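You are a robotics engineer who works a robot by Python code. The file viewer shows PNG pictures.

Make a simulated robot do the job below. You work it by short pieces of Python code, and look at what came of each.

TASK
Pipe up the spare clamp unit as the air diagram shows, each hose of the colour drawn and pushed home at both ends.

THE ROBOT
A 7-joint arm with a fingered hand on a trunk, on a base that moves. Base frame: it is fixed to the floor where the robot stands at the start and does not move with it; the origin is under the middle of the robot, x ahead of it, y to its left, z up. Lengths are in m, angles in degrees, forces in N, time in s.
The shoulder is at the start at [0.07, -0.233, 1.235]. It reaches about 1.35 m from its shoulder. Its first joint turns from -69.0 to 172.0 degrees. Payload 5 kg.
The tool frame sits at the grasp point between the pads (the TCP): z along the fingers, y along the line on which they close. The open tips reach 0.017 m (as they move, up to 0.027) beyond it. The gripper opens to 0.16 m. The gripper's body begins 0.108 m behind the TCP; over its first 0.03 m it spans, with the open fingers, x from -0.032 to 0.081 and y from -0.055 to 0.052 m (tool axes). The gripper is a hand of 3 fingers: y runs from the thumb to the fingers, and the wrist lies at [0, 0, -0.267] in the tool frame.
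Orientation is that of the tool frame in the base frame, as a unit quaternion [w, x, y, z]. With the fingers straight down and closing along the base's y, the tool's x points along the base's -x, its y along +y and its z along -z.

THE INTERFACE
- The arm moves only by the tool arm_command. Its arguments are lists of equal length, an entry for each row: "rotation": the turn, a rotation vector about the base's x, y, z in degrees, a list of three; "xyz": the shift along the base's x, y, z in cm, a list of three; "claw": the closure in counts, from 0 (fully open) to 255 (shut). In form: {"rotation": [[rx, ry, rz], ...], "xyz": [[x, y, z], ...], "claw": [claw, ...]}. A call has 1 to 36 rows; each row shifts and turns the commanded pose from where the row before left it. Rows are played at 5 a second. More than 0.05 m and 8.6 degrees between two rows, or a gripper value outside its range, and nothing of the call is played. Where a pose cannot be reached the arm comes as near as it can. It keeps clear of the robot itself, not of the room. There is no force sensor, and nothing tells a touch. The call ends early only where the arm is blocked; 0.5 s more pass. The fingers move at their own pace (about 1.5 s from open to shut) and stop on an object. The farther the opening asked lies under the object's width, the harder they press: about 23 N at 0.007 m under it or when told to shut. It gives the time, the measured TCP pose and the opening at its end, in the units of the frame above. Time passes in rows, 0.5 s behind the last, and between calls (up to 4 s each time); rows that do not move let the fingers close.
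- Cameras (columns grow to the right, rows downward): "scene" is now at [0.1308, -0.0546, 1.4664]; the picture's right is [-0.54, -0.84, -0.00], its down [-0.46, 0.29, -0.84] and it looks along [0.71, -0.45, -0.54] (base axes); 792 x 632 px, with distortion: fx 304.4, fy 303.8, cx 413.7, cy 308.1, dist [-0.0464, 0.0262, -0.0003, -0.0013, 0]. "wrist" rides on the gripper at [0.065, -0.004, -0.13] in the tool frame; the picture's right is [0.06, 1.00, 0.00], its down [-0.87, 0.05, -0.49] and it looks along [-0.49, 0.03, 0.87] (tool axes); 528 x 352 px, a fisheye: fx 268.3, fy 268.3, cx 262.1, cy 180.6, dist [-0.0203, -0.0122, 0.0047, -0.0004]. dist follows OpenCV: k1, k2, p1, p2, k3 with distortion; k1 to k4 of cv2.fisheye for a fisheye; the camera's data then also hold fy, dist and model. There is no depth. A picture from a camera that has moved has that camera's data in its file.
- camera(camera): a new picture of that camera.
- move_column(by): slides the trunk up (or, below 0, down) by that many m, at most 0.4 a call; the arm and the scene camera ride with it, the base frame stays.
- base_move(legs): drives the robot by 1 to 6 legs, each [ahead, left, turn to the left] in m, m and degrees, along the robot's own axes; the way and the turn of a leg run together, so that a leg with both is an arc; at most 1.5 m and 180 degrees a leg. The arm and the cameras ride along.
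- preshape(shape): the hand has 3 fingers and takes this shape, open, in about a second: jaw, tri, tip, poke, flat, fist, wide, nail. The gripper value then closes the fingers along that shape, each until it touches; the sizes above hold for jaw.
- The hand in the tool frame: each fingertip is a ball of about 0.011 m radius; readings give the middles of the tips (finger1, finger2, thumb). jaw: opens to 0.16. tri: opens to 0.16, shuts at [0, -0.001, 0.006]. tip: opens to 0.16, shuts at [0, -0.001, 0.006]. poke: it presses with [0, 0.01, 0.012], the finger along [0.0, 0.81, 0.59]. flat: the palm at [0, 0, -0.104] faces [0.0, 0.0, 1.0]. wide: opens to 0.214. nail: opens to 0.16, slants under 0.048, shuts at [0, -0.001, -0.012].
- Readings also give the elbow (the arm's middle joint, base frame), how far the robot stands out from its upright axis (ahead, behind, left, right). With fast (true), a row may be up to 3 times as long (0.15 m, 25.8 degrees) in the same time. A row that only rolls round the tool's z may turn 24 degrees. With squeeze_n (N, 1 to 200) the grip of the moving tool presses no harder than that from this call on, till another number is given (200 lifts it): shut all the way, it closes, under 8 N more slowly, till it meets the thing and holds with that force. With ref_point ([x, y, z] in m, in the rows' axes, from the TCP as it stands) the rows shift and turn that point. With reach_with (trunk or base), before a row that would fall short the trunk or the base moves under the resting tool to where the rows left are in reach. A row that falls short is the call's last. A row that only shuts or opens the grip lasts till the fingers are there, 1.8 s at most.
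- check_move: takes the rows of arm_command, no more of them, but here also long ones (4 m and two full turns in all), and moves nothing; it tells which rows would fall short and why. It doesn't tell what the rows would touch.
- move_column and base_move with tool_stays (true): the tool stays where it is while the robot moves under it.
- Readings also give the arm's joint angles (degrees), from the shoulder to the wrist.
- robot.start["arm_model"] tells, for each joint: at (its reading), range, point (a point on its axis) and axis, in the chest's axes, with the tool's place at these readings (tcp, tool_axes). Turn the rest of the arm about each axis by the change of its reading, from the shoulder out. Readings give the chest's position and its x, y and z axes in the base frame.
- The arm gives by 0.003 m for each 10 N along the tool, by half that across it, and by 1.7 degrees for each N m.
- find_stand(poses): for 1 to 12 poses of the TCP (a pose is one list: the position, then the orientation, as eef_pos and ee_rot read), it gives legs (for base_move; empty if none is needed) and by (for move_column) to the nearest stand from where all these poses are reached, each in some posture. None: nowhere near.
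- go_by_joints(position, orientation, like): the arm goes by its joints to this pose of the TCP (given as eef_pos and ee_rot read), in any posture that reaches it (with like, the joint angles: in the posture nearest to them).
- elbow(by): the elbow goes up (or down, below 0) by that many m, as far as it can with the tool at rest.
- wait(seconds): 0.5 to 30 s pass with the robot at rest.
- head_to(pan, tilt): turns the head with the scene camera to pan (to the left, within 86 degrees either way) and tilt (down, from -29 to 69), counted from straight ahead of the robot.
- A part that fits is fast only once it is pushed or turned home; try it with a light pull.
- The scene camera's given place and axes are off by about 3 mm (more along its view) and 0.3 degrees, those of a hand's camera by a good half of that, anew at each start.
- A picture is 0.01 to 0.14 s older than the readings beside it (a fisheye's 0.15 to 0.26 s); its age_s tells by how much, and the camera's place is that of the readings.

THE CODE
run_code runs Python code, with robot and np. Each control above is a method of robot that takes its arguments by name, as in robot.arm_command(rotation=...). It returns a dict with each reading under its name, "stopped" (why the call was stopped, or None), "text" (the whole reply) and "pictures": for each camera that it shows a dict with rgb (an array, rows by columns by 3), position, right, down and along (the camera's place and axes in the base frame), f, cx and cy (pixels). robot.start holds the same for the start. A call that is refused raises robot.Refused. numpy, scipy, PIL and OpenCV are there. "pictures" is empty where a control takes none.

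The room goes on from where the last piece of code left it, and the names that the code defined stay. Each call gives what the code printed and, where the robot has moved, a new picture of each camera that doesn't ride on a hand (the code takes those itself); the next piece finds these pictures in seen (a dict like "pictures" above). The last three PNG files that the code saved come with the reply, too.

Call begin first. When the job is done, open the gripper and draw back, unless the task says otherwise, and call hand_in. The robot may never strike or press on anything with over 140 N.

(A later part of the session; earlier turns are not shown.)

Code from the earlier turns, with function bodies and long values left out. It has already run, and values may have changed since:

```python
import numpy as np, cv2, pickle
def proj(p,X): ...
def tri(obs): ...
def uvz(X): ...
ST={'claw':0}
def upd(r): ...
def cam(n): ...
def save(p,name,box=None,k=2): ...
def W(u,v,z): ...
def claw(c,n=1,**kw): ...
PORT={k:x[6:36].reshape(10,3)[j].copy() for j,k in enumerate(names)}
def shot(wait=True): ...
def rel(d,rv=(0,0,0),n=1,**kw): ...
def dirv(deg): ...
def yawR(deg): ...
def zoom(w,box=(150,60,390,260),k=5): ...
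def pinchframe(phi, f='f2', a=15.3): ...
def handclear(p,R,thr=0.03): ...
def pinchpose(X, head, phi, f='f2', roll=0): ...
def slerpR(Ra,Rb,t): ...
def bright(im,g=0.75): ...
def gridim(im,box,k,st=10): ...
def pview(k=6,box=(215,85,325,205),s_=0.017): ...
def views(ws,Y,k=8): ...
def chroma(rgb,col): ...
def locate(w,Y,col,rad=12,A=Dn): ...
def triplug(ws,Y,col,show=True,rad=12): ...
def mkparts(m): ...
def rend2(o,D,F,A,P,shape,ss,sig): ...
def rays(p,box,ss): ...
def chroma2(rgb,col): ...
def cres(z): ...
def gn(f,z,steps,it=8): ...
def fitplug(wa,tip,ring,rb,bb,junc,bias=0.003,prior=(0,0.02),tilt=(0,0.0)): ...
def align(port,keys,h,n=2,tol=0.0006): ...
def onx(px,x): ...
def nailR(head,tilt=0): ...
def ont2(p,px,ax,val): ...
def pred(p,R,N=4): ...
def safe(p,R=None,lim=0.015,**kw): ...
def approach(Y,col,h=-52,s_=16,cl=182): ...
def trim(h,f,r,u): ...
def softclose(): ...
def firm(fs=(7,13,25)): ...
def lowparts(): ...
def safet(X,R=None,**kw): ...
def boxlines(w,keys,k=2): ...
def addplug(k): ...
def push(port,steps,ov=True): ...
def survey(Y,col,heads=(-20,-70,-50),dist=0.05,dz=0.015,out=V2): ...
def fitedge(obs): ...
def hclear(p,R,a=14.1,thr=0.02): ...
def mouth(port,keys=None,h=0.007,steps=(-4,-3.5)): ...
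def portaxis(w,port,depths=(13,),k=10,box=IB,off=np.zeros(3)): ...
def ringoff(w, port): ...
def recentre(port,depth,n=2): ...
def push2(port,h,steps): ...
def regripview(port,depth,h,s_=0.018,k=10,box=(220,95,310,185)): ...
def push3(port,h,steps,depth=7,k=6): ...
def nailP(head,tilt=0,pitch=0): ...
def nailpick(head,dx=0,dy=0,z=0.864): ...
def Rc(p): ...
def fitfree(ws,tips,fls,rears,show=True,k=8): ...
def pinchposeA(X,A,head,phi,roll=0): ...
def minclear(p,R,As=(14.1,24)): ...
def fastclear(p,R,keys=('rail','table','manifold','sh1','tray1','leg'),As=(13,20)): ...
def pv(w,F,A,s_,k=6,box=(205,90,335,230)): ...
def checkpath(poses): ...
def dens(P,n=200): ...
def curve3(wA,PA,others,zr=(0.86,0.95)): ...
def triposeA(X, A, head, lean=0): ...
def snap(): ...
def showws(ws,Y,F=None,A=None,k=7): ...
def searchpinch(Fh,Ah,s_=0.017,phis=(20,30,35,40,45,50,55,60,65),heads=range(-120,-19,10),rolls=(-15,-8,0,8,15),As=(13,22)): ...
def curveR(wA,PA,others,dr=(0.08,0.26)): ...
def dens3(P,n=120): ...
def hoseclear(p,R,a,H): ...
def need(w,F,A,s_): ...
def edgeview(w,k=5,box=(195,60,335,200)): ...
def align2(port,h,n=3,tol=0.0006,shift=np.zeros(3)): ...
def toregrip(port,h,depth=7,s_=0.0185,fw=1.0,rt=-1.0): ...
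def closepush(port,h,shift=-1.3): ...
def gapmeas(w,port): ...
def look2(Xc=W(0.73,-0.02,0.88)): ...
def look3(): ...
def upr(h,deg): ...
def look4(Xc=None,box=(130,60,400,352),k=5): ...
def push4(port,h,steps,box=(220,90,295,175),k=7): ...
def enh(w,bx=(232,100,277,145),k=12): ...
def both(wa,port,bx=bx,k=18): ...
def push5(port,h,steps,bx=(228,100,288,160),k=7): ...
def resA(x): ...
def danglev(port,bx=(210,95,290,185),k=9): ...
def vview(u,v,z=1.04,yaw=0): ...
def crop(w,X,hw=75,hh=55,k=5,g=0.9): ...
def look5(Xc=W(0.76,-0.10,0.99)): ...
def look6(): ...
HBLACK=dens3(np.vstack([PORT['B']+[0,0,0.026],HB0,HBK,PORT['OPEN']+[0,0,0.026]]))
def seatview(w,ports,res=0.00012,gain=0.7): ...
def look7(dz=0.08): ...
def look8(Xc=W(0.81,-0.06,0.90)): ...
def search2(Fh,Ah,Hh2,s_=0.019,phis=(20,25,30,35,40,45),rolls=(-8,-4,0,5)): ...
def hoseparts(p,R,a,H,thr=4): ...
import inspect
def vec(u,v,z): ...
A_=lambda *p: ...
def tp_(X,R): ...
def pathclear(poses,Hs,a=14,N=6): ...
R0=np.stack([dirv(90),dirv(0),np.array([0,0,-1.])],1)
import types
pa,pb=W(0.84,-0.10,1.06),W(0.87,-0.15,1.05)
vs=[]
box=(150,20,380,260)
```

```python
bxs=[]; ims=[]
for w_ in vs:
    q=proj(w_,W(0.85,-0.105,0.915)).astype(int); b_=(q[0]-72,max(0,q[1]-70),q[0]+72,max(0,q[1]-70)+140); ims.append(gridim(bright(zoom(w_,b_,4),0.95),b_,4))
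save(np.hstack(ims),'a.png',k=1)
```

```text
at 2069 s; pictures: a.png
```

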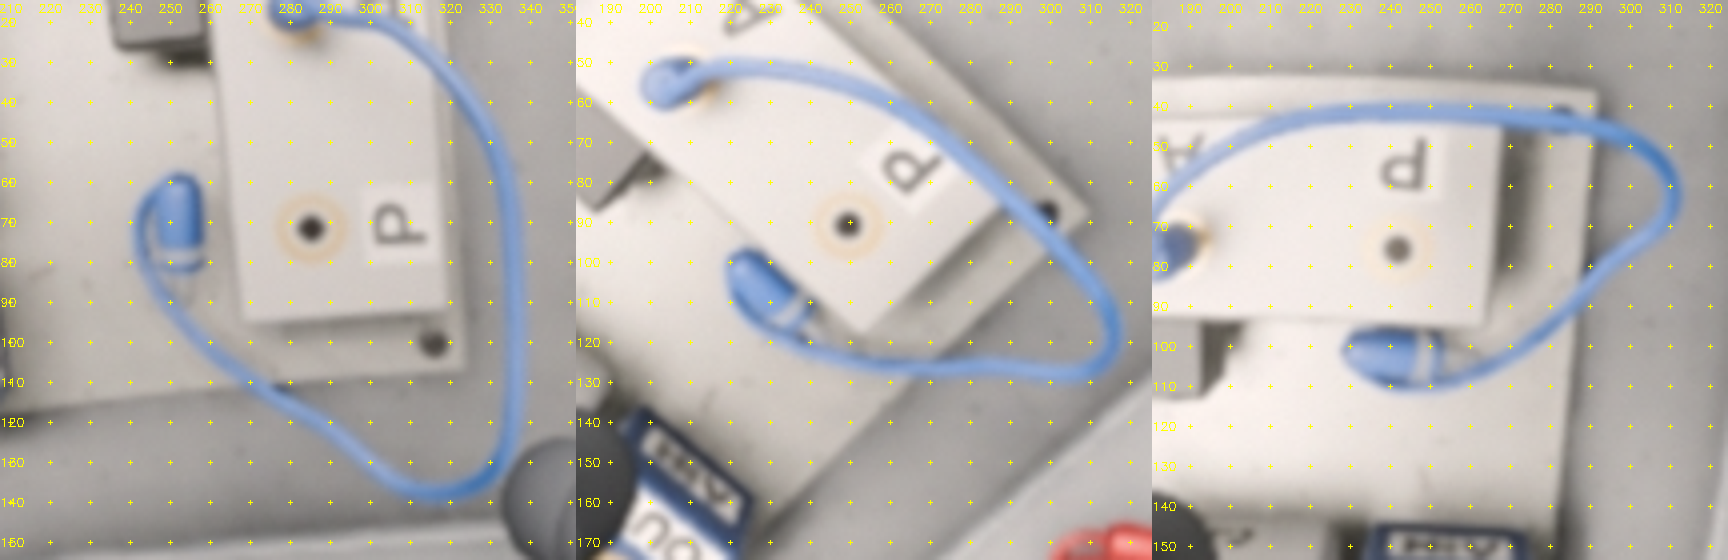

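```python
Q0=A_((295,19),(305,22),(318,32),(328,46),(334,62),(336,85),(336,110),(334,128),(327,135),(317,138),(306,134),(295,124),(278,114),(261,102),(249,89),(243,76),(244,65))
Q1=A_((215,52),(228,51),(245,55),(262,62),(280,75),(297,92),(311,107),(316,118),(313,126),(305,128),(290,126),(270,126),(252,125),(238,121),(226,115),(220,106))
Q2=A_((183,65),(193,55),(207,47),(225,42),(250,41.5),(275,43),(295,46),(306,53),(311,63),(307,71),(297,78),(287,88),(276,98),(264,106),(252,109),(241,109),(232,104))
HB=curveR(vs[0],Q0,[(vs[1],Q1),(vs[2],Q2)],dr=(0.15,0.34))
print(np.cumsum(np.linalg.norm(np.diff(HB,axis=0),axis=1)).round(3))
for nm,qs in (('rear',[(252.5,59),(223,97.5),(229,101)]),('fl',[(252,81),(236.5,112.5),(252,103.5)])):
    X,rr=tri([(w_,np.array(q,float)) for w_,q in zip(vs,qs)]); print(nm,uvz(X),rr)
```

```text
[295.  19.] [ 0.7858 -0.0872  0.9289] 3.5
[305.  22.] [ 0.7906 -0.0826  0.9526] 1.8
[318.  32.] [ 0.7999 -0.0758  0.9672] 1.5
[328.  46.] [ 0.8113 -0.0696  0.9703] 0.2
[334.  62.] [ 0.8242 -0.0652  0.9686] 0.6
[336.  85.] [ 0.8437 -0.0633  0.9644] 0.6
[336. 110.] [ 0.8654 -0.0633  0.9626] 1.1
[334. 128.] [ 0.8821 -0.0647  0.9605] 1.4
[327. 135.] [ 0.8919 -0.0688  0.9505] 0.7
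[317. 138.] [ 0.8988 -0.0759  0.9386] 0.7
[306. 134.] [ 0.8955 -0.0857  0.9341] 1.4
[295. 124.] [ 0.8883 -0.0946  0.9224] 1.8
[278. 114.] [ 0.8824 -0.1096  0.9012] 0.6
[261. 102.] [ 0.8713 -0.1263  0.8843] 0.3
[249.  89.] [ 0.8569 -0.1381  0.8743] 0.8
[243.  76.] [ 0.8421 -0.1436  0.8659] 1.9
[244.  65.] [ 0.8294 -0.1409  0.8655] 2.2
[0.025 0.043 0.057 0.07  0.09  0.112 0.129 0.144 0.159 0.17  0.187 0.213 0.239 0.261 0.279 0.292]
rear [ 0.8229 -0.1302  0.8758] [array([-0. , -0.1]), array([-0.4,  0.5]), array([ 0.1, -0.6])]
fl [ 0.8482 -0.1342  0.8688] [array([-0.3, -0.5]), array([0.8, 0.6]), array([-0.5, -0.2])]
at 2069 s; pictures: none, as the robot has not moved
```

```python
HB2=dens3(HB); Rg=yawR(90); pg=W(0.858,-0.0635,0.946)
print(hoseparts(pg,Rg,30,HB2,10),hoseparts(pg,Rg,12,HB2,10),handclear(pg,Rg,0.02))
poses=[(pg+[0,0,0.07],Rg),(pg,Rg),(W(0.86,-0.075,1.02),Rg),(W(0.85,-0.07,1.085),yawR(100)),(W(0.83,0.02,1.055),yawR(150)),(W(0.815,0.075,0.96),yawR(175)),(W(0.81,0.065,0.87),yawR(180)),(W(0.81,0.052,0.83),yawR(180))]
print(checkpath(poses)); print(pathclear(poses,[HBLACK],a=30))
for p_,R_ in poses: print(np.linalg.norm(p_+[0,0,0.008]-PORT['A']-[0,0,0.026]).round(3),pred(p_,R_))
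```

```text
{} {} {'manifold': (0.02, 'tnail')}
every row is in reach
[(np.float64(94.1), 'tdj'), (np.float64(87.0), 'cam'), (np.float64(95.2), 'cam'), (99,), (99,), (99,), (np.float64(78.0), 'cam'), (np.float64(73.9), 'cam')]
0.123 ({}, array([ 114.,   25., -122.,  112.,  -62.,   12.,   -5.]))
0.086 ({'h_manifold': 0.02}, array([ 109.,   24., -125.,  111.,  -59.,    8.,   -5.]))
0.124 ({}, array([ 114.,   25., -122.,  111.,  -62.,   13.,   -6.]))
0.175 ({}, array([ 120.,   26., -121.,  112.,  -64.,   18.,  -16.]))
0.181 ({}, array([ 121.,   29., -123.,  125.,  -61.,   12.,  -58.]))
0.179 ({}, array([ 114.,   29., -128.,  130.,  -57.,    1.,  -79.]))
0.174 ({}, array([  -2.,    0.,  -13.,  133.,    0., -115.,  104.]))
0.18 ({'h_manifold': 0.014, 'h_table': 0.002, 'h_rail': 0.014}, array([  -1.,    0.,  -12.,  128.,    0., -115.,  103.]))
at 2069 s; pictures: scene
```

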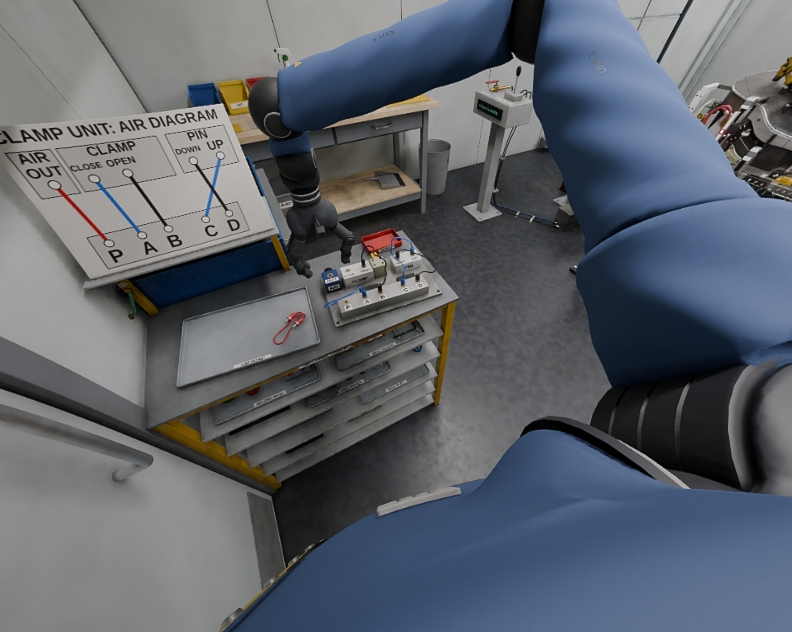

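```python
safe(*poses[0],step=0.02,claw=190); safe(pg+[0,0,0.025],Rg,step=0.012); w1=shot()
im=bright(w1['rgb'],0.9).copy()
for X in HB2[::3]: cv2.circle(im,tuple(np.round(proj(w1,X)).astype(int)),1,(255,0,0),-1)
safe(pg,Rg,step=0.008); w2=shot()
save(np.hstack([im,bright(w2['rgb'],0.9)]),'a.png',k=1.6)
```

```text
at [ 0.7772 -0.3741  1.016 ] err mm [ 2.2 -0.6  0. ] deg 0.2 w 0.0418 J [114.1, 24.8, -121.5, 112.5, -62.8, 12.4, -4.3]
at [ 0.7742 -0.3734  0.9699] err mm [-0.8  0.1 -1.1] deg 0.3 w 0.0418 J [110.4, 24.5, -122.5, 111.4, -61.5, 9.0, -4.9]
pred {'h_manifold': 0.02} [ 108.   24. -124.  110.  -60.    7.   -6.]
at [ 0.7745 -0.3744  0.9457] err mm [-0.5 -0.9 -0.3] deg 0.2 w 0.0418 J [108.5, 23.9, -123.0, 110.9, -60.9, 6.8, -4.8]
at 2076 s; pictures: scene, a.png
```

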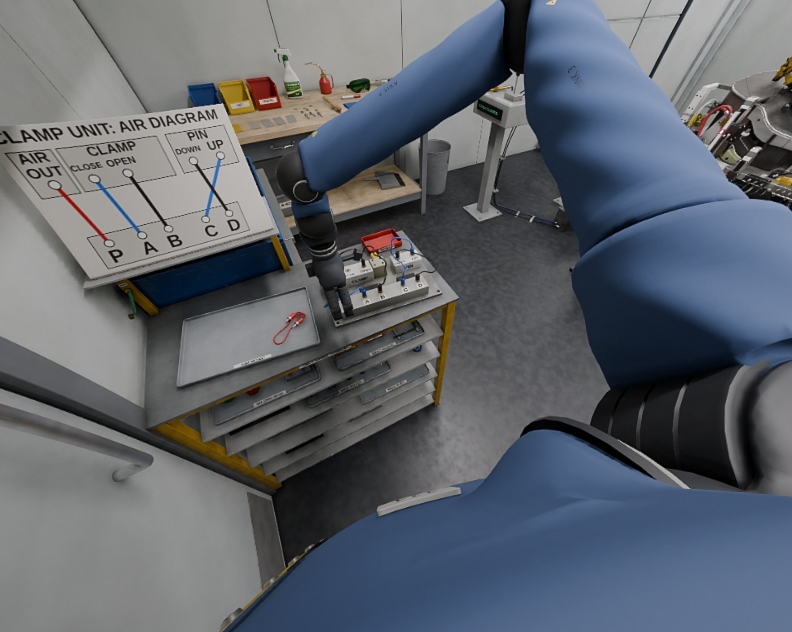

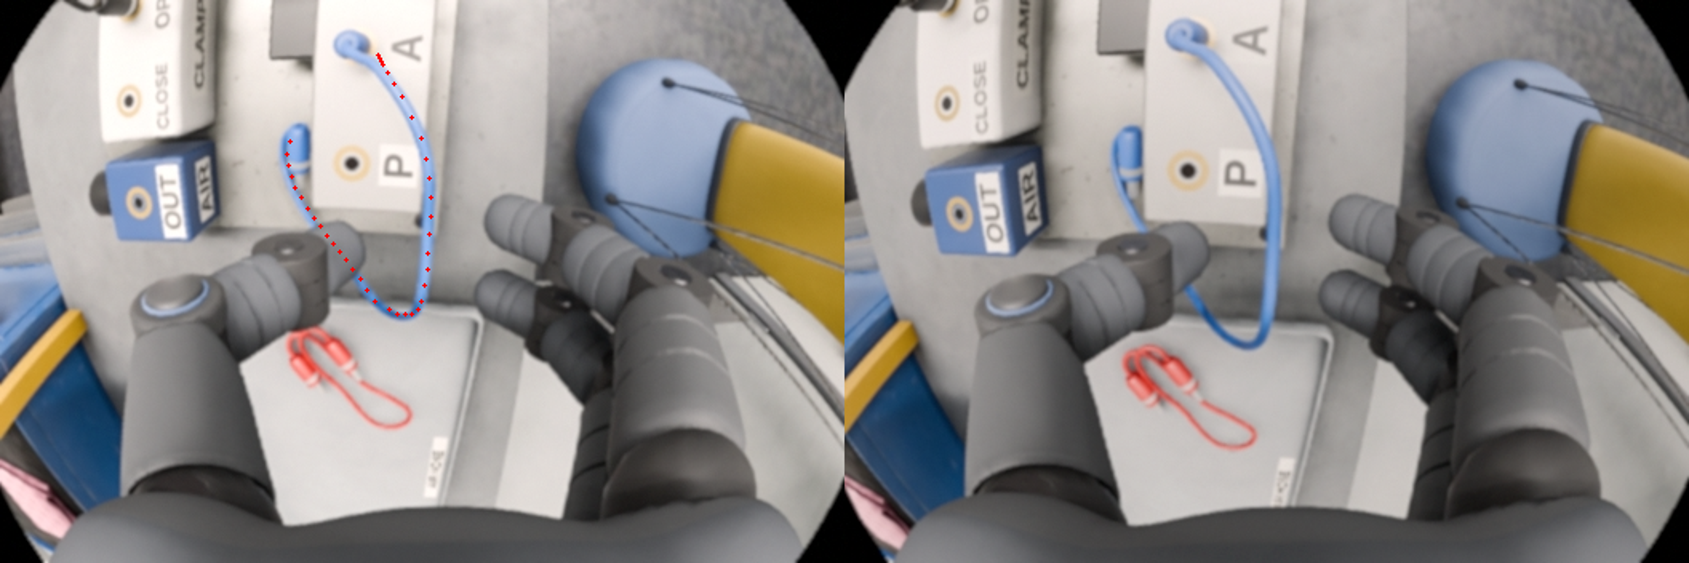

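```python
claw(255,n=5,squeeze_n=5); w1=shot()
safe(W(0.865,-0.07,1.01),Rg,step=0.01); w2=shot()
save(np.hstack([bright(w_['rgb'],0.9) for w_ in (w1,w2)]),'a.png',k=1.6)
s=cam('scene'); q=proj(s,W(0.83,-0.08,0.95)).astype(int); bx=(q[0]-60,q[1]-55,q[0]+60,q[1]+55); save(bright(zoom(s,bx,7),0.8),'b.png',k=1)
```

```text
claw 255 w 0.0 [[0.0149, 0.0078, 0.0047], [-0.0153, 0.0062, 0.0057], [0.0013, -0.0074, 0.0041]]
at [ 0.7798 -0.3811  1.0095] err mm [ 0.6  1.1 -0.5] deg 0.1 w 0.0 J [112.5, 24.5, -120.0, 111.5, -64.0, 11.4, -4.5]
at 2082 s; pictures: scene, a.png, b.png
```

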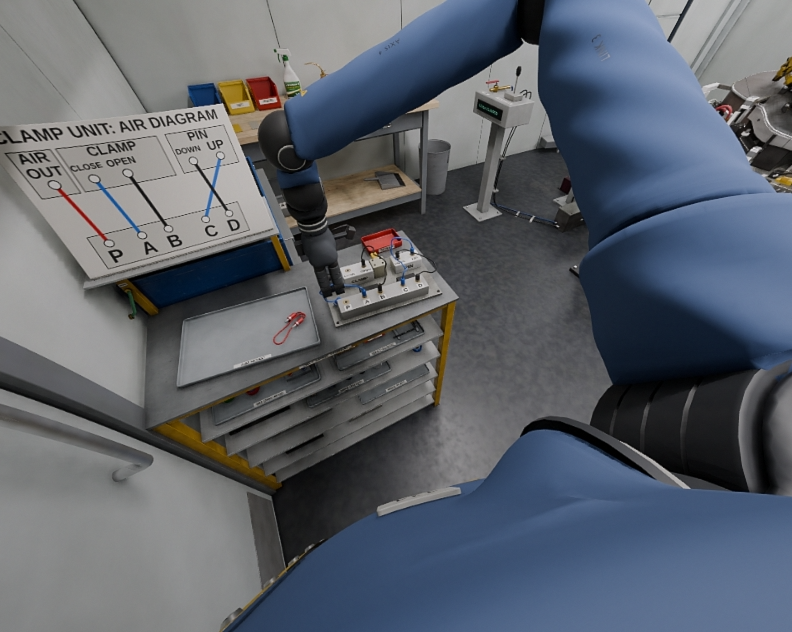

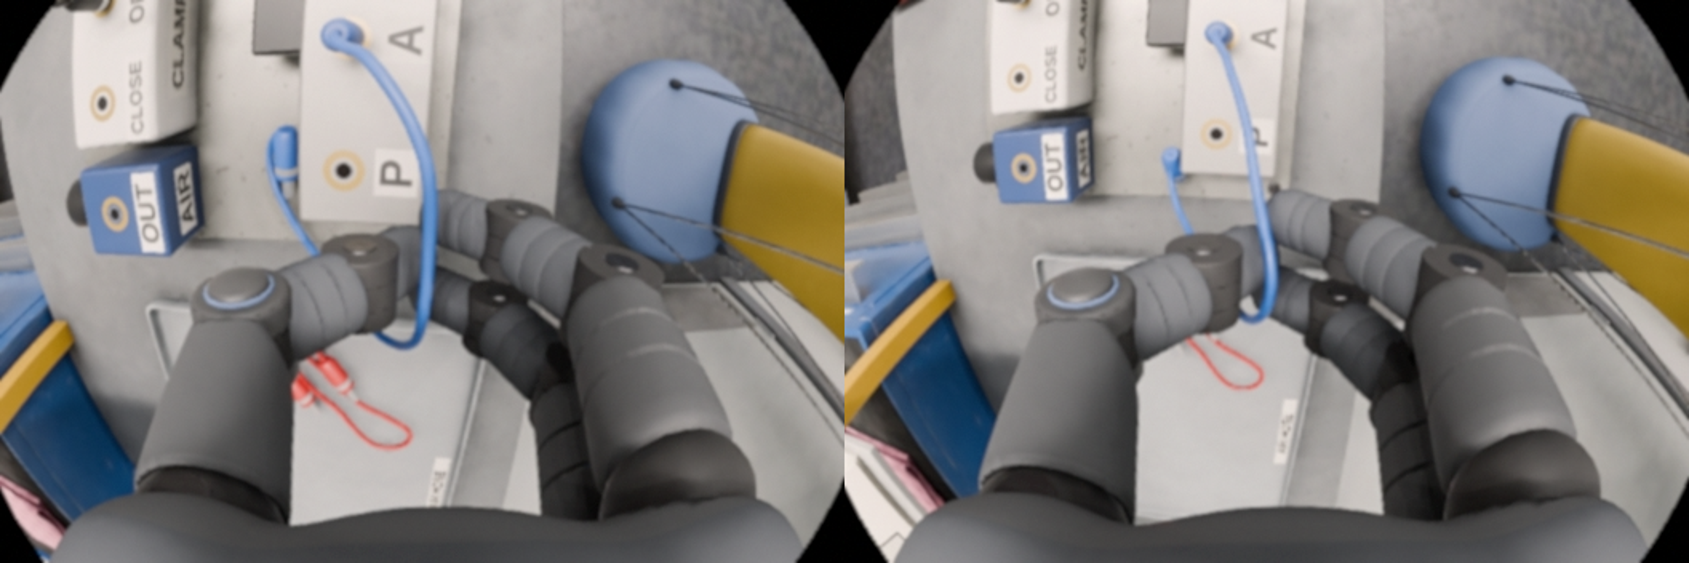

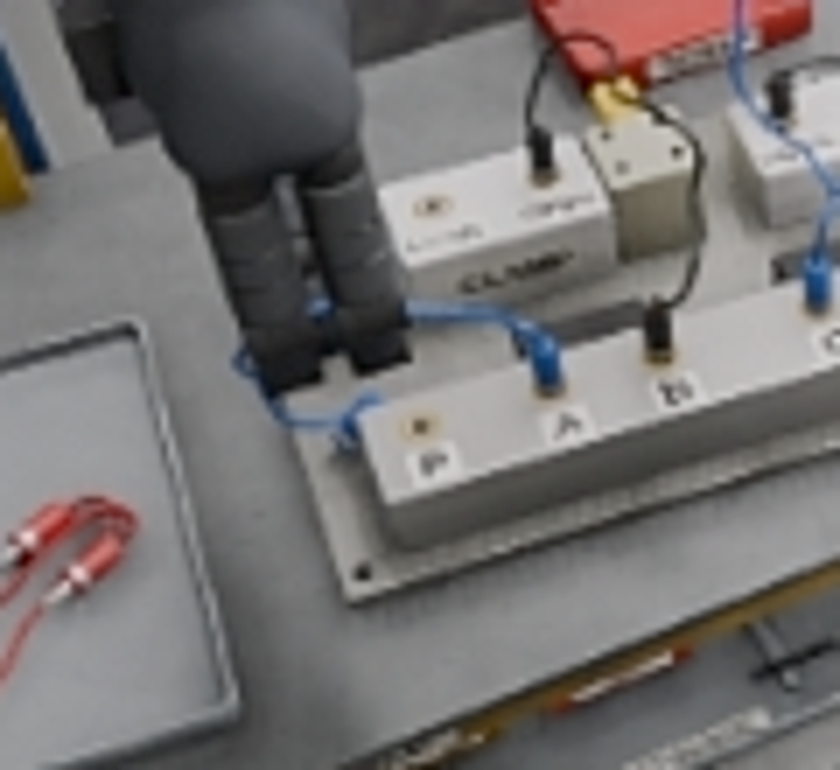

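```python
safe(W(0.862,-0.072,1.05),Rg,step=0.008); w1=shot()
safe(W(0.855,-0.07,1.085),yawR(100),step=0.008); w2=shot()
save(np.hstack([bright(w_['rgb'],0.9) for w_ in (w1,w2)]),'a.png',k=1.6)
s=cam('scene'); q=proj(s,W(0.83,-0.08,0.98)).astype(int); bx=(q[0]-60,q[1]-55,q[0]+60,q[1]+55); save(bright(zoom(s,bx,7),0.8),'b.png',k=1)
```

```text
at [ 0.7754 -0.3833  1.0507] err mm [-0.2 -0.4  0.7] deg 0.2 w 0.0 J [115.1, 25.4, -118.4, 111.5, -66.1, 14.5, -5.1]
at [ 0.7685 -0.3788  1.0808] err mm [-1.4 -0.3 -4.2] deg 0.3 w 0.0 J [117.8, 26.0, -118.1, 112.2, -67.1, 17.2, -15.3]
at 2088 s; pictures: scene, a.png, b.png
```

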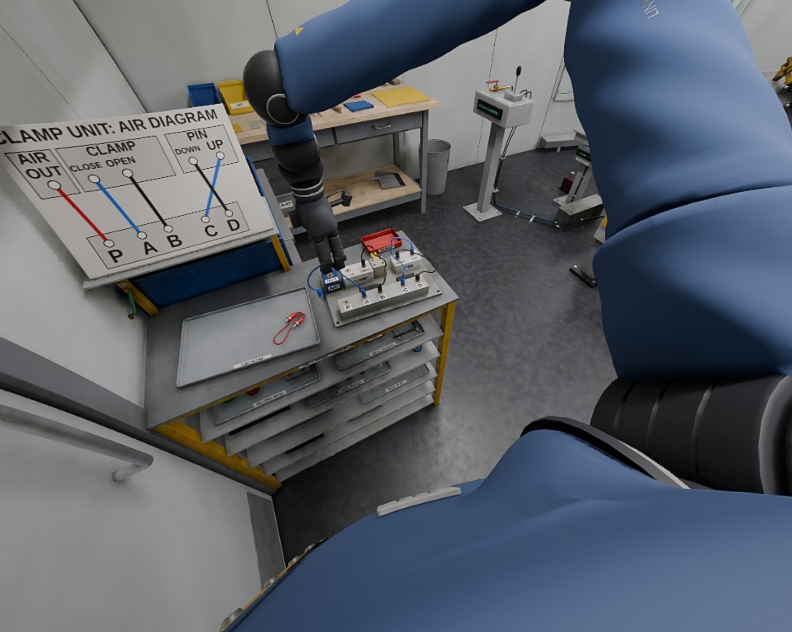

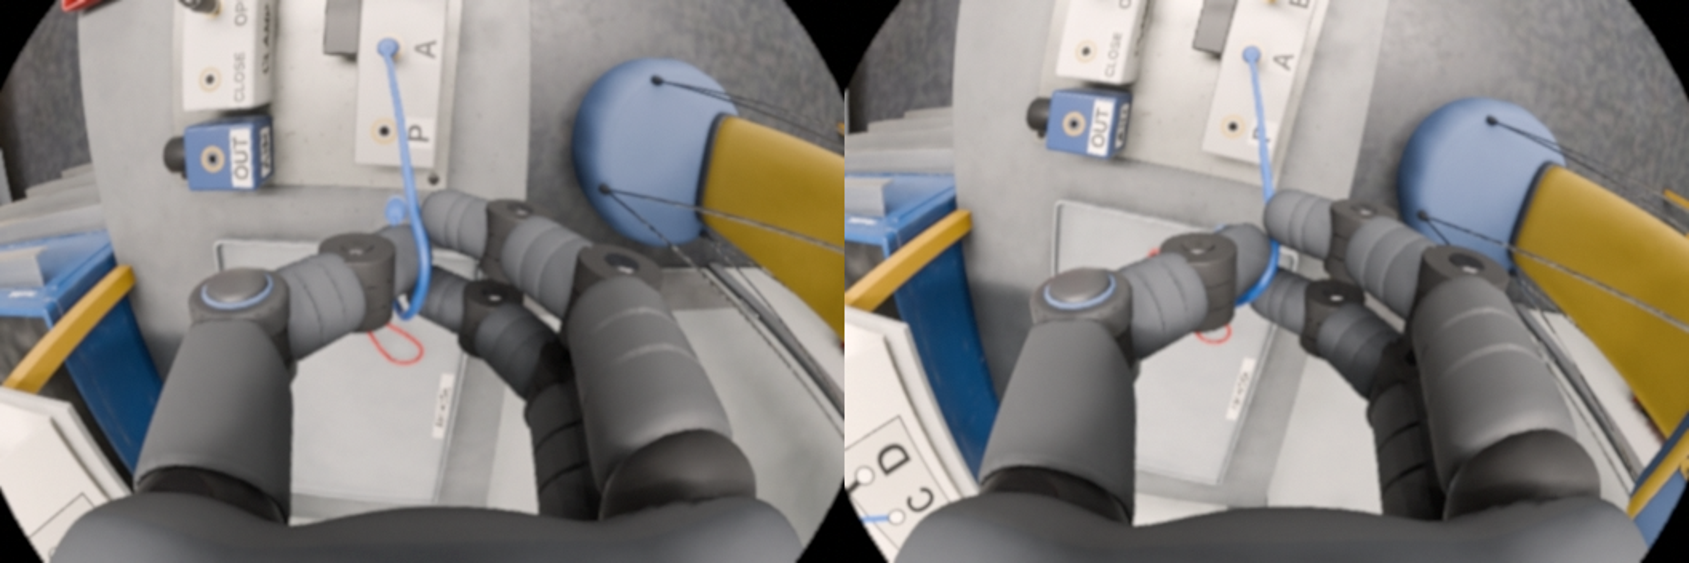

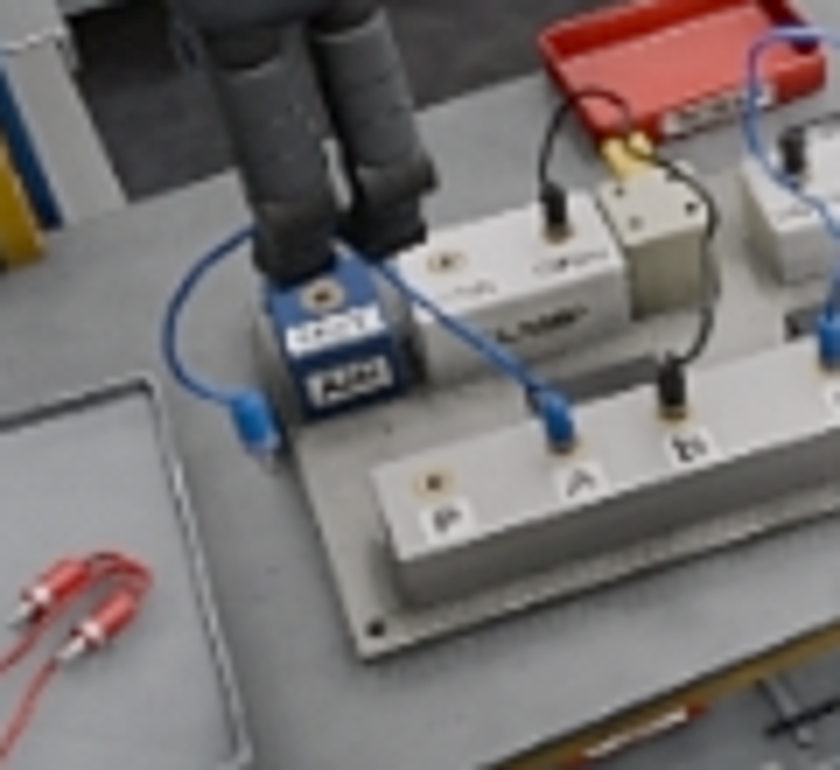

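```python
rel([0,0,-0.015],n=3)
for p_,R_ in [(W(0.85,-0.06,1.06),yawR(105)),(W(0.83,0.0,1.035),yawR(145)),(W(0.812,0.04,0.98),yawR(168))]:
    print(np.linalg.norm(p_-PORT['A']-[0,0,0.026]).round(3),checkpath([(p_,R_)])); safe(p_,R_,step=0.01,astep=5)
w1=shot(); save(bright(w1['rgb'],0.9),'a.png',k=1.6)
s=cam('scene'); q=proj(s,W(0.82,0.0,0.92)).astype(int); bx=(q[0]-60,q[1]-55,q[0]+60,q[1]+55); save(bright(zoom(s,bx,7),0.8),'b.png',k=1)
```

```text
0.148 every row is in reach
at [ 0.7695 -0.3677  1.0606] err mm [ 0.6 -0.3  0.6] deg 0.1 w 0.0 J [117.3, 26.7, -118.7, 113.7, -66.3, 15.8, -19.5]
0.148 every row is in reach
at [ 0.7703 -0.3042  1.0358] err mm [-1.9 -0.   0.8] deg 0.3 w 0.0 J [119.0, 29.3, -121.2, 122.5, -63.3, 12.6, -54.2]
0.148 every row is in reach
at [ 0.7711 -0.2592  0.9787] err mm [ 0.9  1.2 -1.3] deg 0.4 w 0.0 J [116.8, 30.1, -124.6, 127.7, -60.5, 6.3, -74.8]
at 2097 s; pictures: scene, a.png, b.png
```

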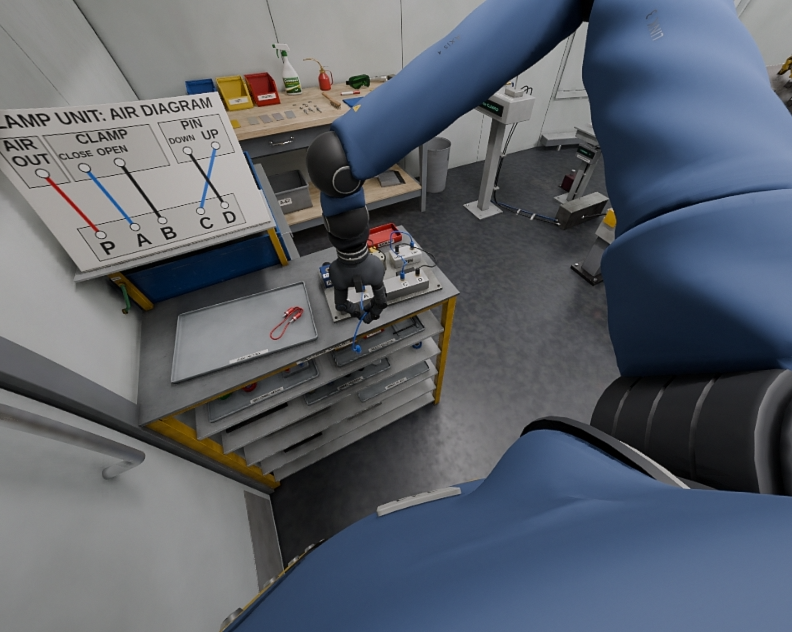

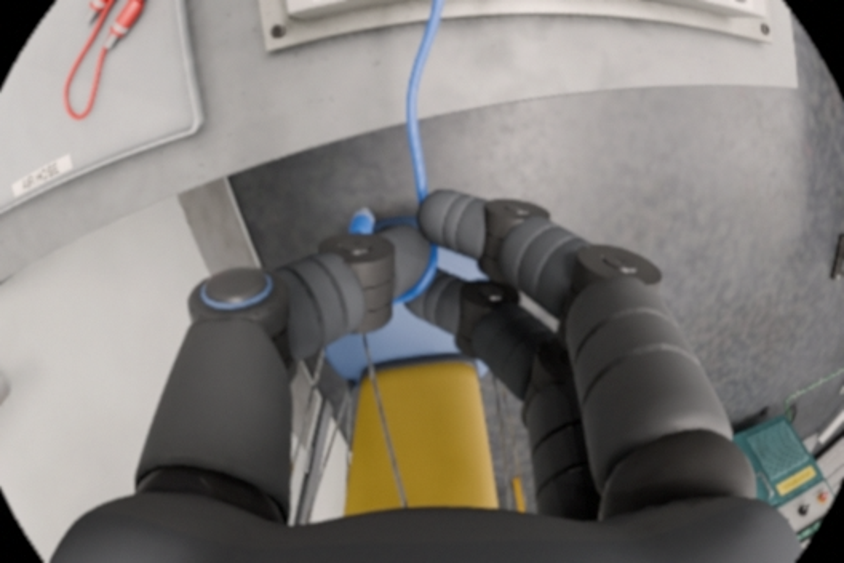

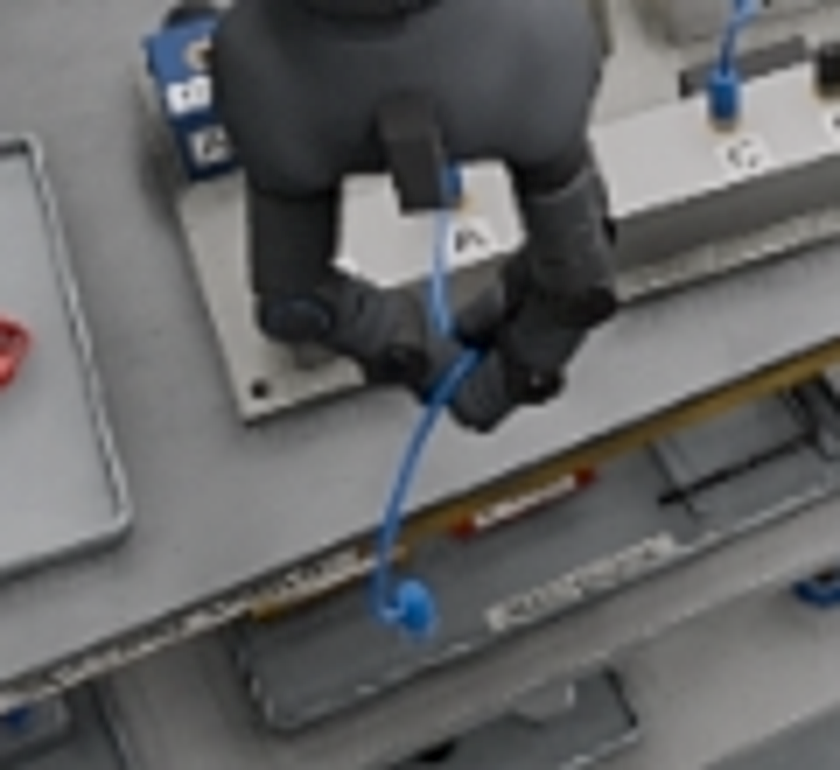

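```python
for p_,R_ in [(W(0.803,0.05,0.925),yawR(172)),(W(0.80,0.043,0.885),yawR(174))]:
    print(np.linalg.norm(p_-PORT['A']-[0,0,0.026]).round(3),checkpath([(p_,R_)])); safe(p_,R_,step=0.01,astep=5)
upd(robot.arm_command(rotation=[[0,0,0]]*8,xyz=[[0,0,0]]*8,claw=[248,242,236,228,218,205,190,175])); ST['claw']=175
robot.wait(seconds=1); w1=shot()
safe(W(0.80,0.05,0.96),step=0.012); robot.wait(seconds=1); w2=shot()
save(np.hstack([bright(w_['rgb'],0.9) for w_ in (w1,w2)]),'a.png',k=1.6)
s=cam('scene'); q=proj(s,W(0.82,0.0,0.85)).astype(int); bx=(q[0]-60,q[1]-55,q[0]+60,q[1]+55); save(bright(zoom(s,bx,7),0.8),'b.png',k=1)
```

```text
0.149 every row is in reach
at [ 0.7654 -0.2477  0.9249] err mm [-0.1  0.1 -0.1] deg 0.4 w 0.0 J [112.5, 30.0, -127.0, 127.6, -59.0, 0.7, -79.0]
0.15 every row is in reach
at [ 0.7594 -0.2532  0.8858] err mm [-0.7 -0.   0.8] deg 0.0 w 0.0 J [107.0, 31.0, -125.3, 125.3, -60.5, -2.9, -83.8]
at [ 0.7614 -0.2479  0.9586] err mm [-1.3 -1.2 -1.4] deg 0.2 w 0.0485 J [112.9, 32.8, -122.1, 128.5, -63.4, 3.3, -81.7]
at 2113 s; pictures: scene, a.png, b.png
```

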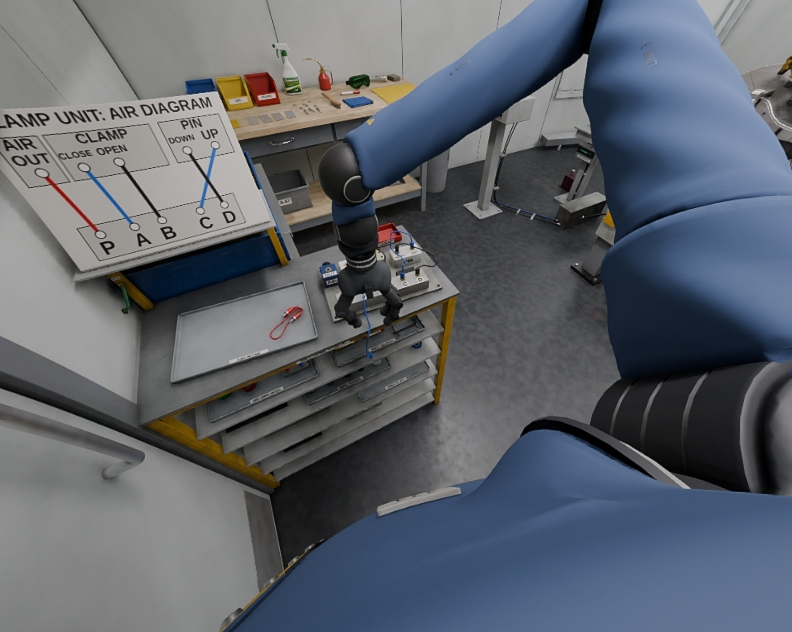

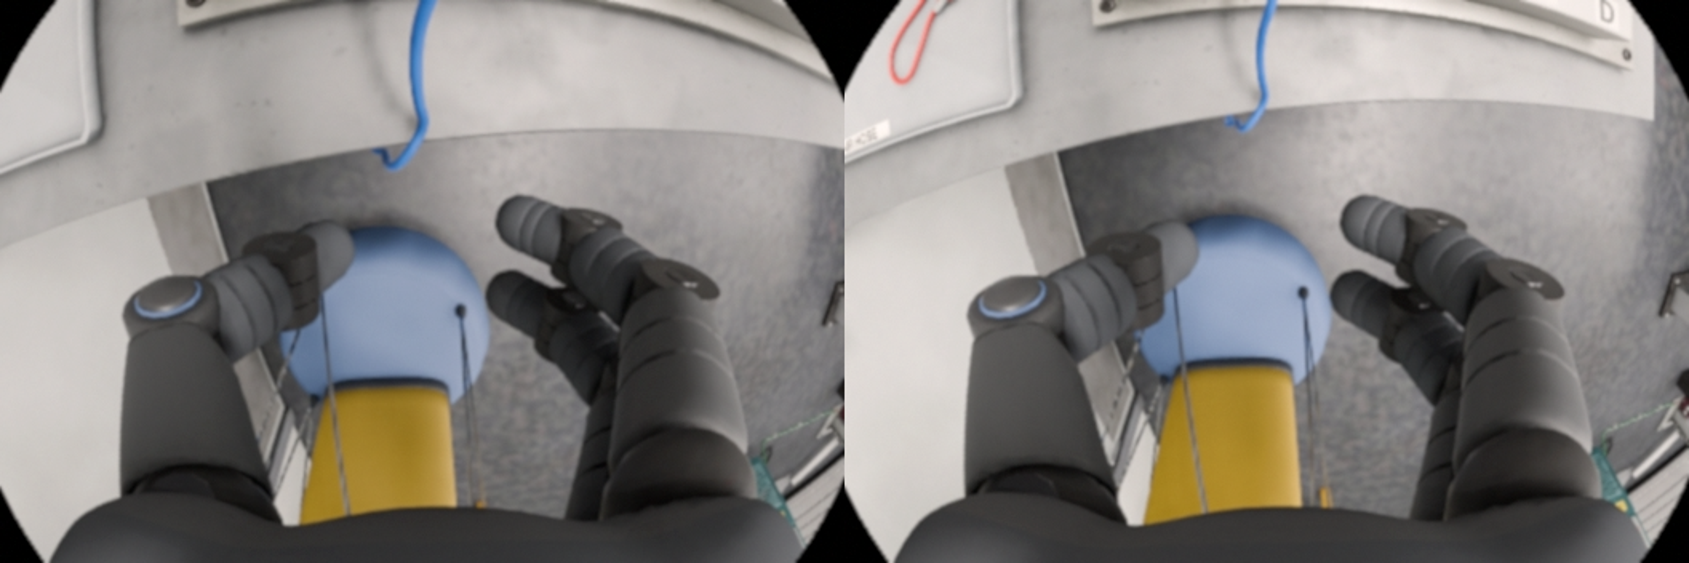

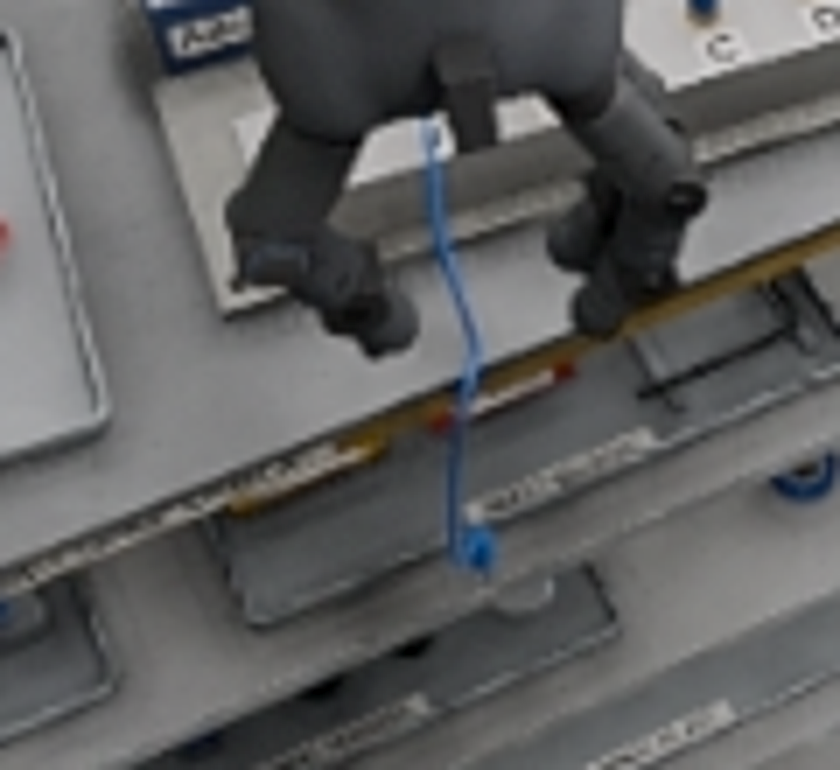

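```python
PHI=45; c,e,l,n=pinchframe(PHI,'f1')
Y=W(0.81,0.012,0.745)
pS,RS=pinchpose(Y-dirv(-55)*0.08+[0,0,0.015],-55,PHI,'f1')
poses=[(W(0.79,0.06,0.96),yawR(95)),(W(0.78,0.07,0.95),yawR(15)),(W(0.77,0.085,0.85),slerpR(yawR(15),RS,0.35)),(pS,RS)]
print(checkpath(poses),pathclear(poses,[HBLACK],a=35))
for p_,R_ in poses: safe(p_,R_,step=0.02)
w1=shot(); save(bright(w1['rgb'],0.7),'a.png',k=2)
```

```text
every row is in reach [(np.float64(73.8), 'tmj'), (np.float64(64.3), 'tmj'), (99,), (99,)]
at [ 0.7569 -0.2338  0.96  ] err mm [-0.1 -0.1  0. ] deg 0.3 w 0.0487 J [110.8, 35.0, -119.1, 130.0, -66.6, 2.4, -2.6]
at [ 0.7513 -0.2212  0.9494] err mm [-0.1 -0.5 -0.6] deg 0.7 w 0.0487 J [108.0, 36.7, -117.2, 130.7, -68.9, 1.1, 76.7]
at [ 0.7491 -0.2021  0.851 ] err mm [1.5 1.  1. ] deg 0.6 w 0.0487 J [96.1, 45.9, -121.5, 135.8, -55.6, -27.6, 70.2]
at [ 0.7354 -0.2103  0.7672] err mm [-1.4 -0.6 -1.5] deg 0.4 w 0.0488 J [66.5, 63.5, -120.8, 132.2, 7.6, -41.7, 8.9]
at 2133 s; pictures: scene, a.png
```

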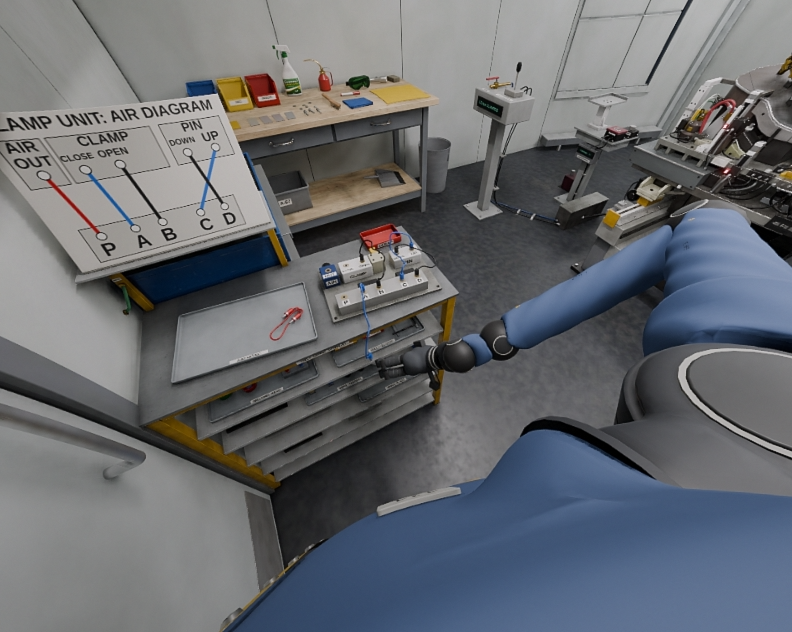

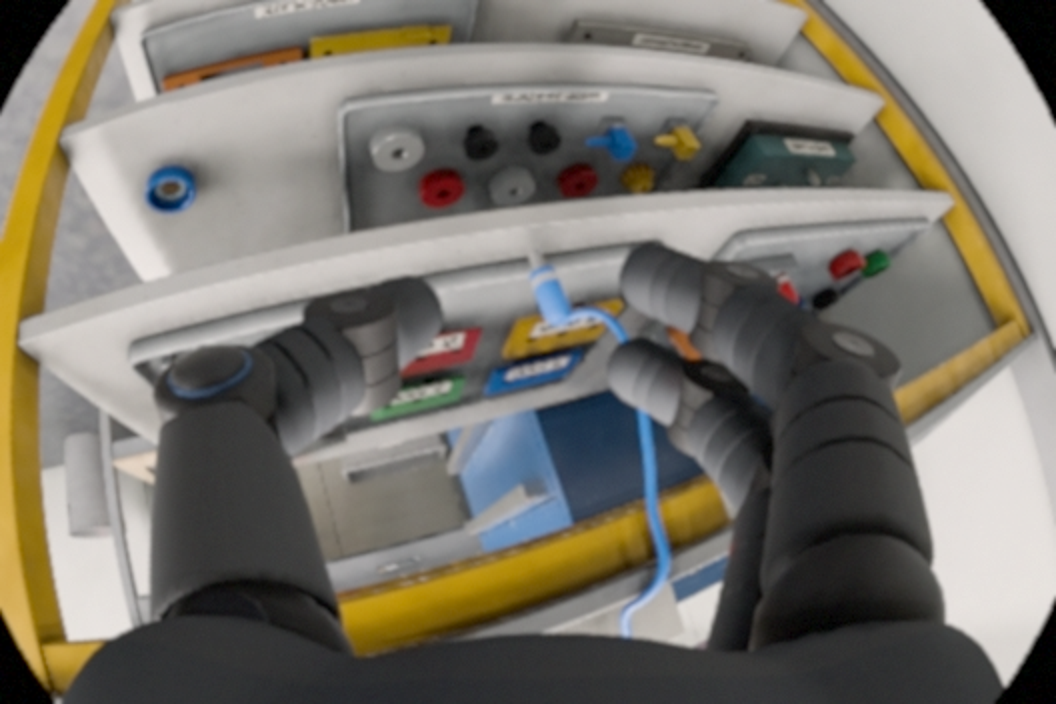

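```python
s=cam('scene')
Y,rr=tri([(w1,np.array([275.,147.])),(s,np.array([370.3,356.5]))]); print(uvz(Y),rr)
ws=survey(Y,'blue',heads=(-85,-20,-55),dist=0.055,dz=0.012)
showws(ws,Y)
```

```text
[0.8133 0.003  0.7223] [array([-1. ,  1.1]), array([-0.2,  0.4])]
at [ 0.7688 -0.2435  0.7434] err mm [-1.5 -0.6  0.4] deg 0.1 w 0.0488 J [55.8, 43.6, -122.7, 129.6, 61.2, -74.5, -12.4]
at [ 0.7228 -0.241   0.744 ] err mm [1.3 1.7 1. ] deg 0.1 w 0.049 J [72.8, 63.3, -117.0, 118.4, -13.3, -4.3, -4.2]
at [ 0.7425 -0.2448  0.7434] err mm [ 0.1 -1.1  0.4] deg 0.2 w 0.049 J [62.4, 60.4, -115.2, 128.1, 5.2, -41.2, 10.4]
at 2150 s; pictures: scene, a.png
```

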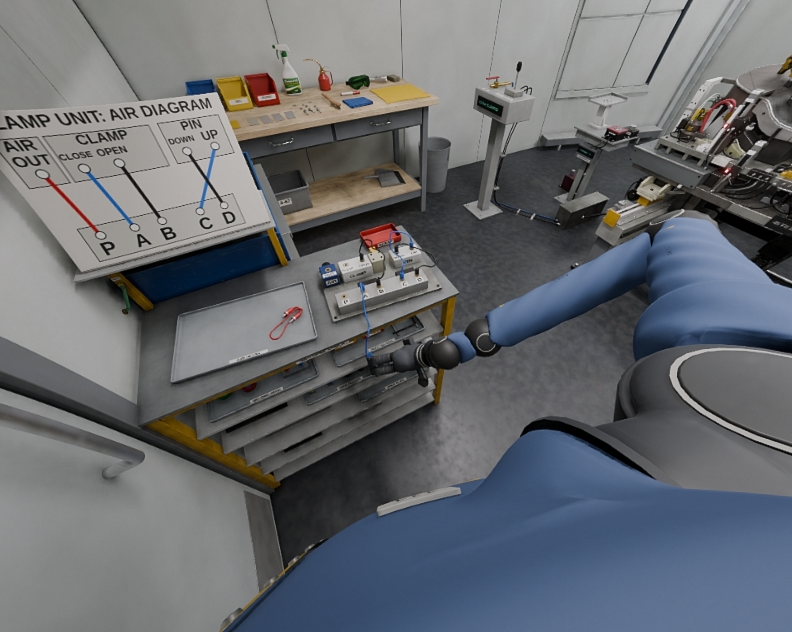

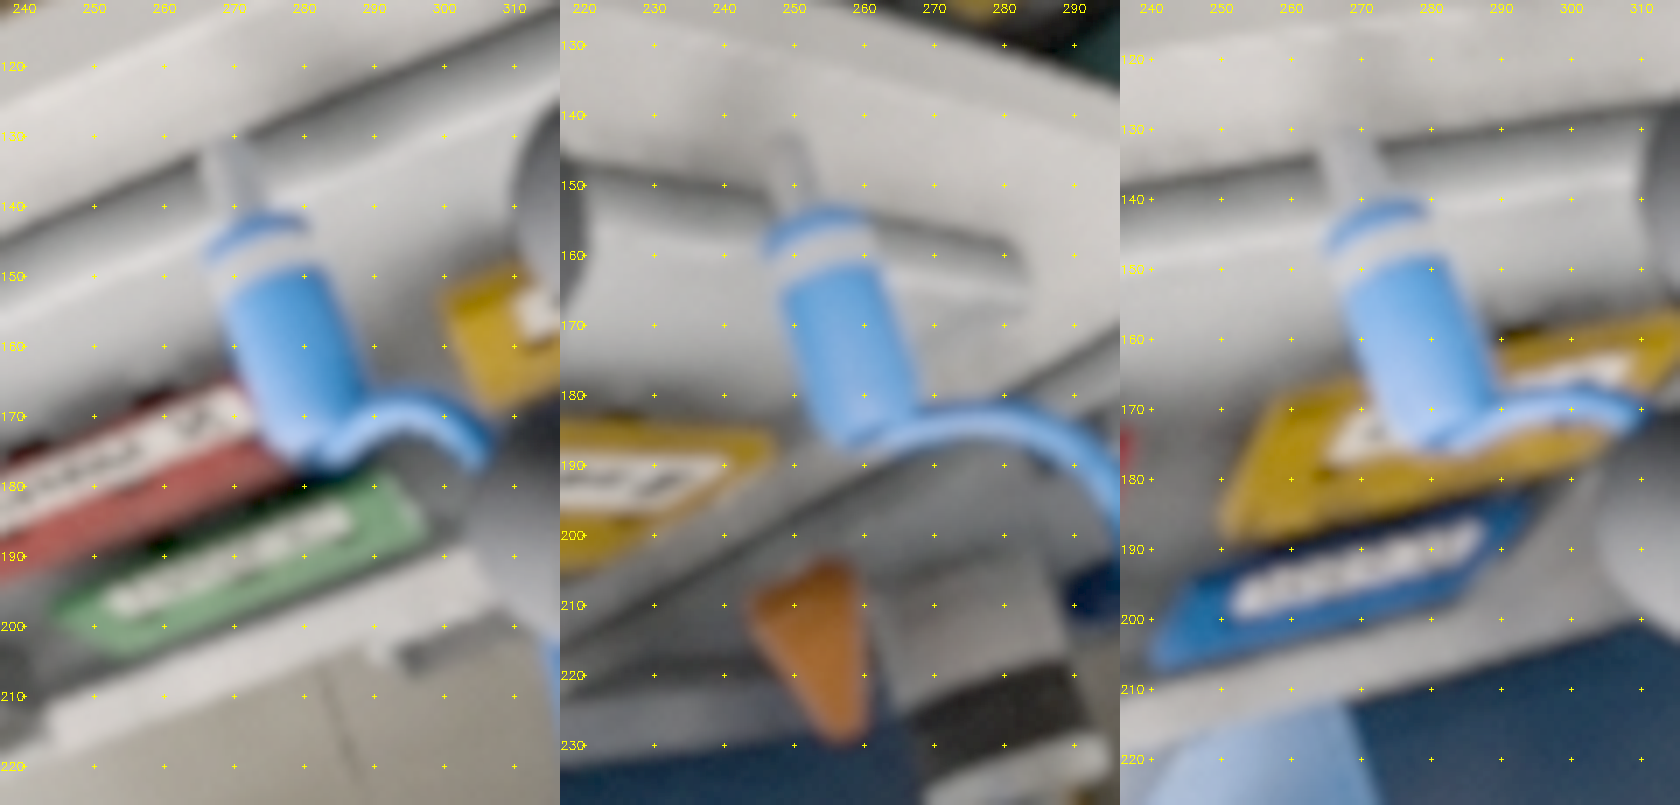

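```python
Fh,Ah=fitfree(ws,[(268.5,131),(248.7,143.5),(267.5,129.5)],[(273.2,145),(252.7,157),(272.3,144)],[(282,175),(260.3,186.5),(282,174.5)])
ims=[]
for w_ in ws:
    box=(220,150,400,350); ims.append(gridim(bright(zoom(w_,box,3),0.6),box,3))
save(np.hstack(ims),'b.png',k=1)
```

```text
T [0.8142 0.0023 0.6975] [array([-0.5, -1.7]), array([0.4, 0.4]), array([-0.5,  1.4])] 
F [0.8138 0.002  0.7107] [array([-0.3, -1.4]), array([0.5, 0.5]), array([-0.6,  1. ])] 
B [0.8124 0.0011 0.7368] [array([ 0.5, -0.7]), array([ 0.7, -0.2]), array([-1.2,  0.9])] 0.039401726667249684
F [0.8137 0.0021 0.7108] [ 0.8115 -0.0604  0.7108] A [ 0.0472  0.0391 -0.9981] tilt 3.5157874391832262 rms 0.677184325774089
at 2150 s; pictures: a.png, b.png
```

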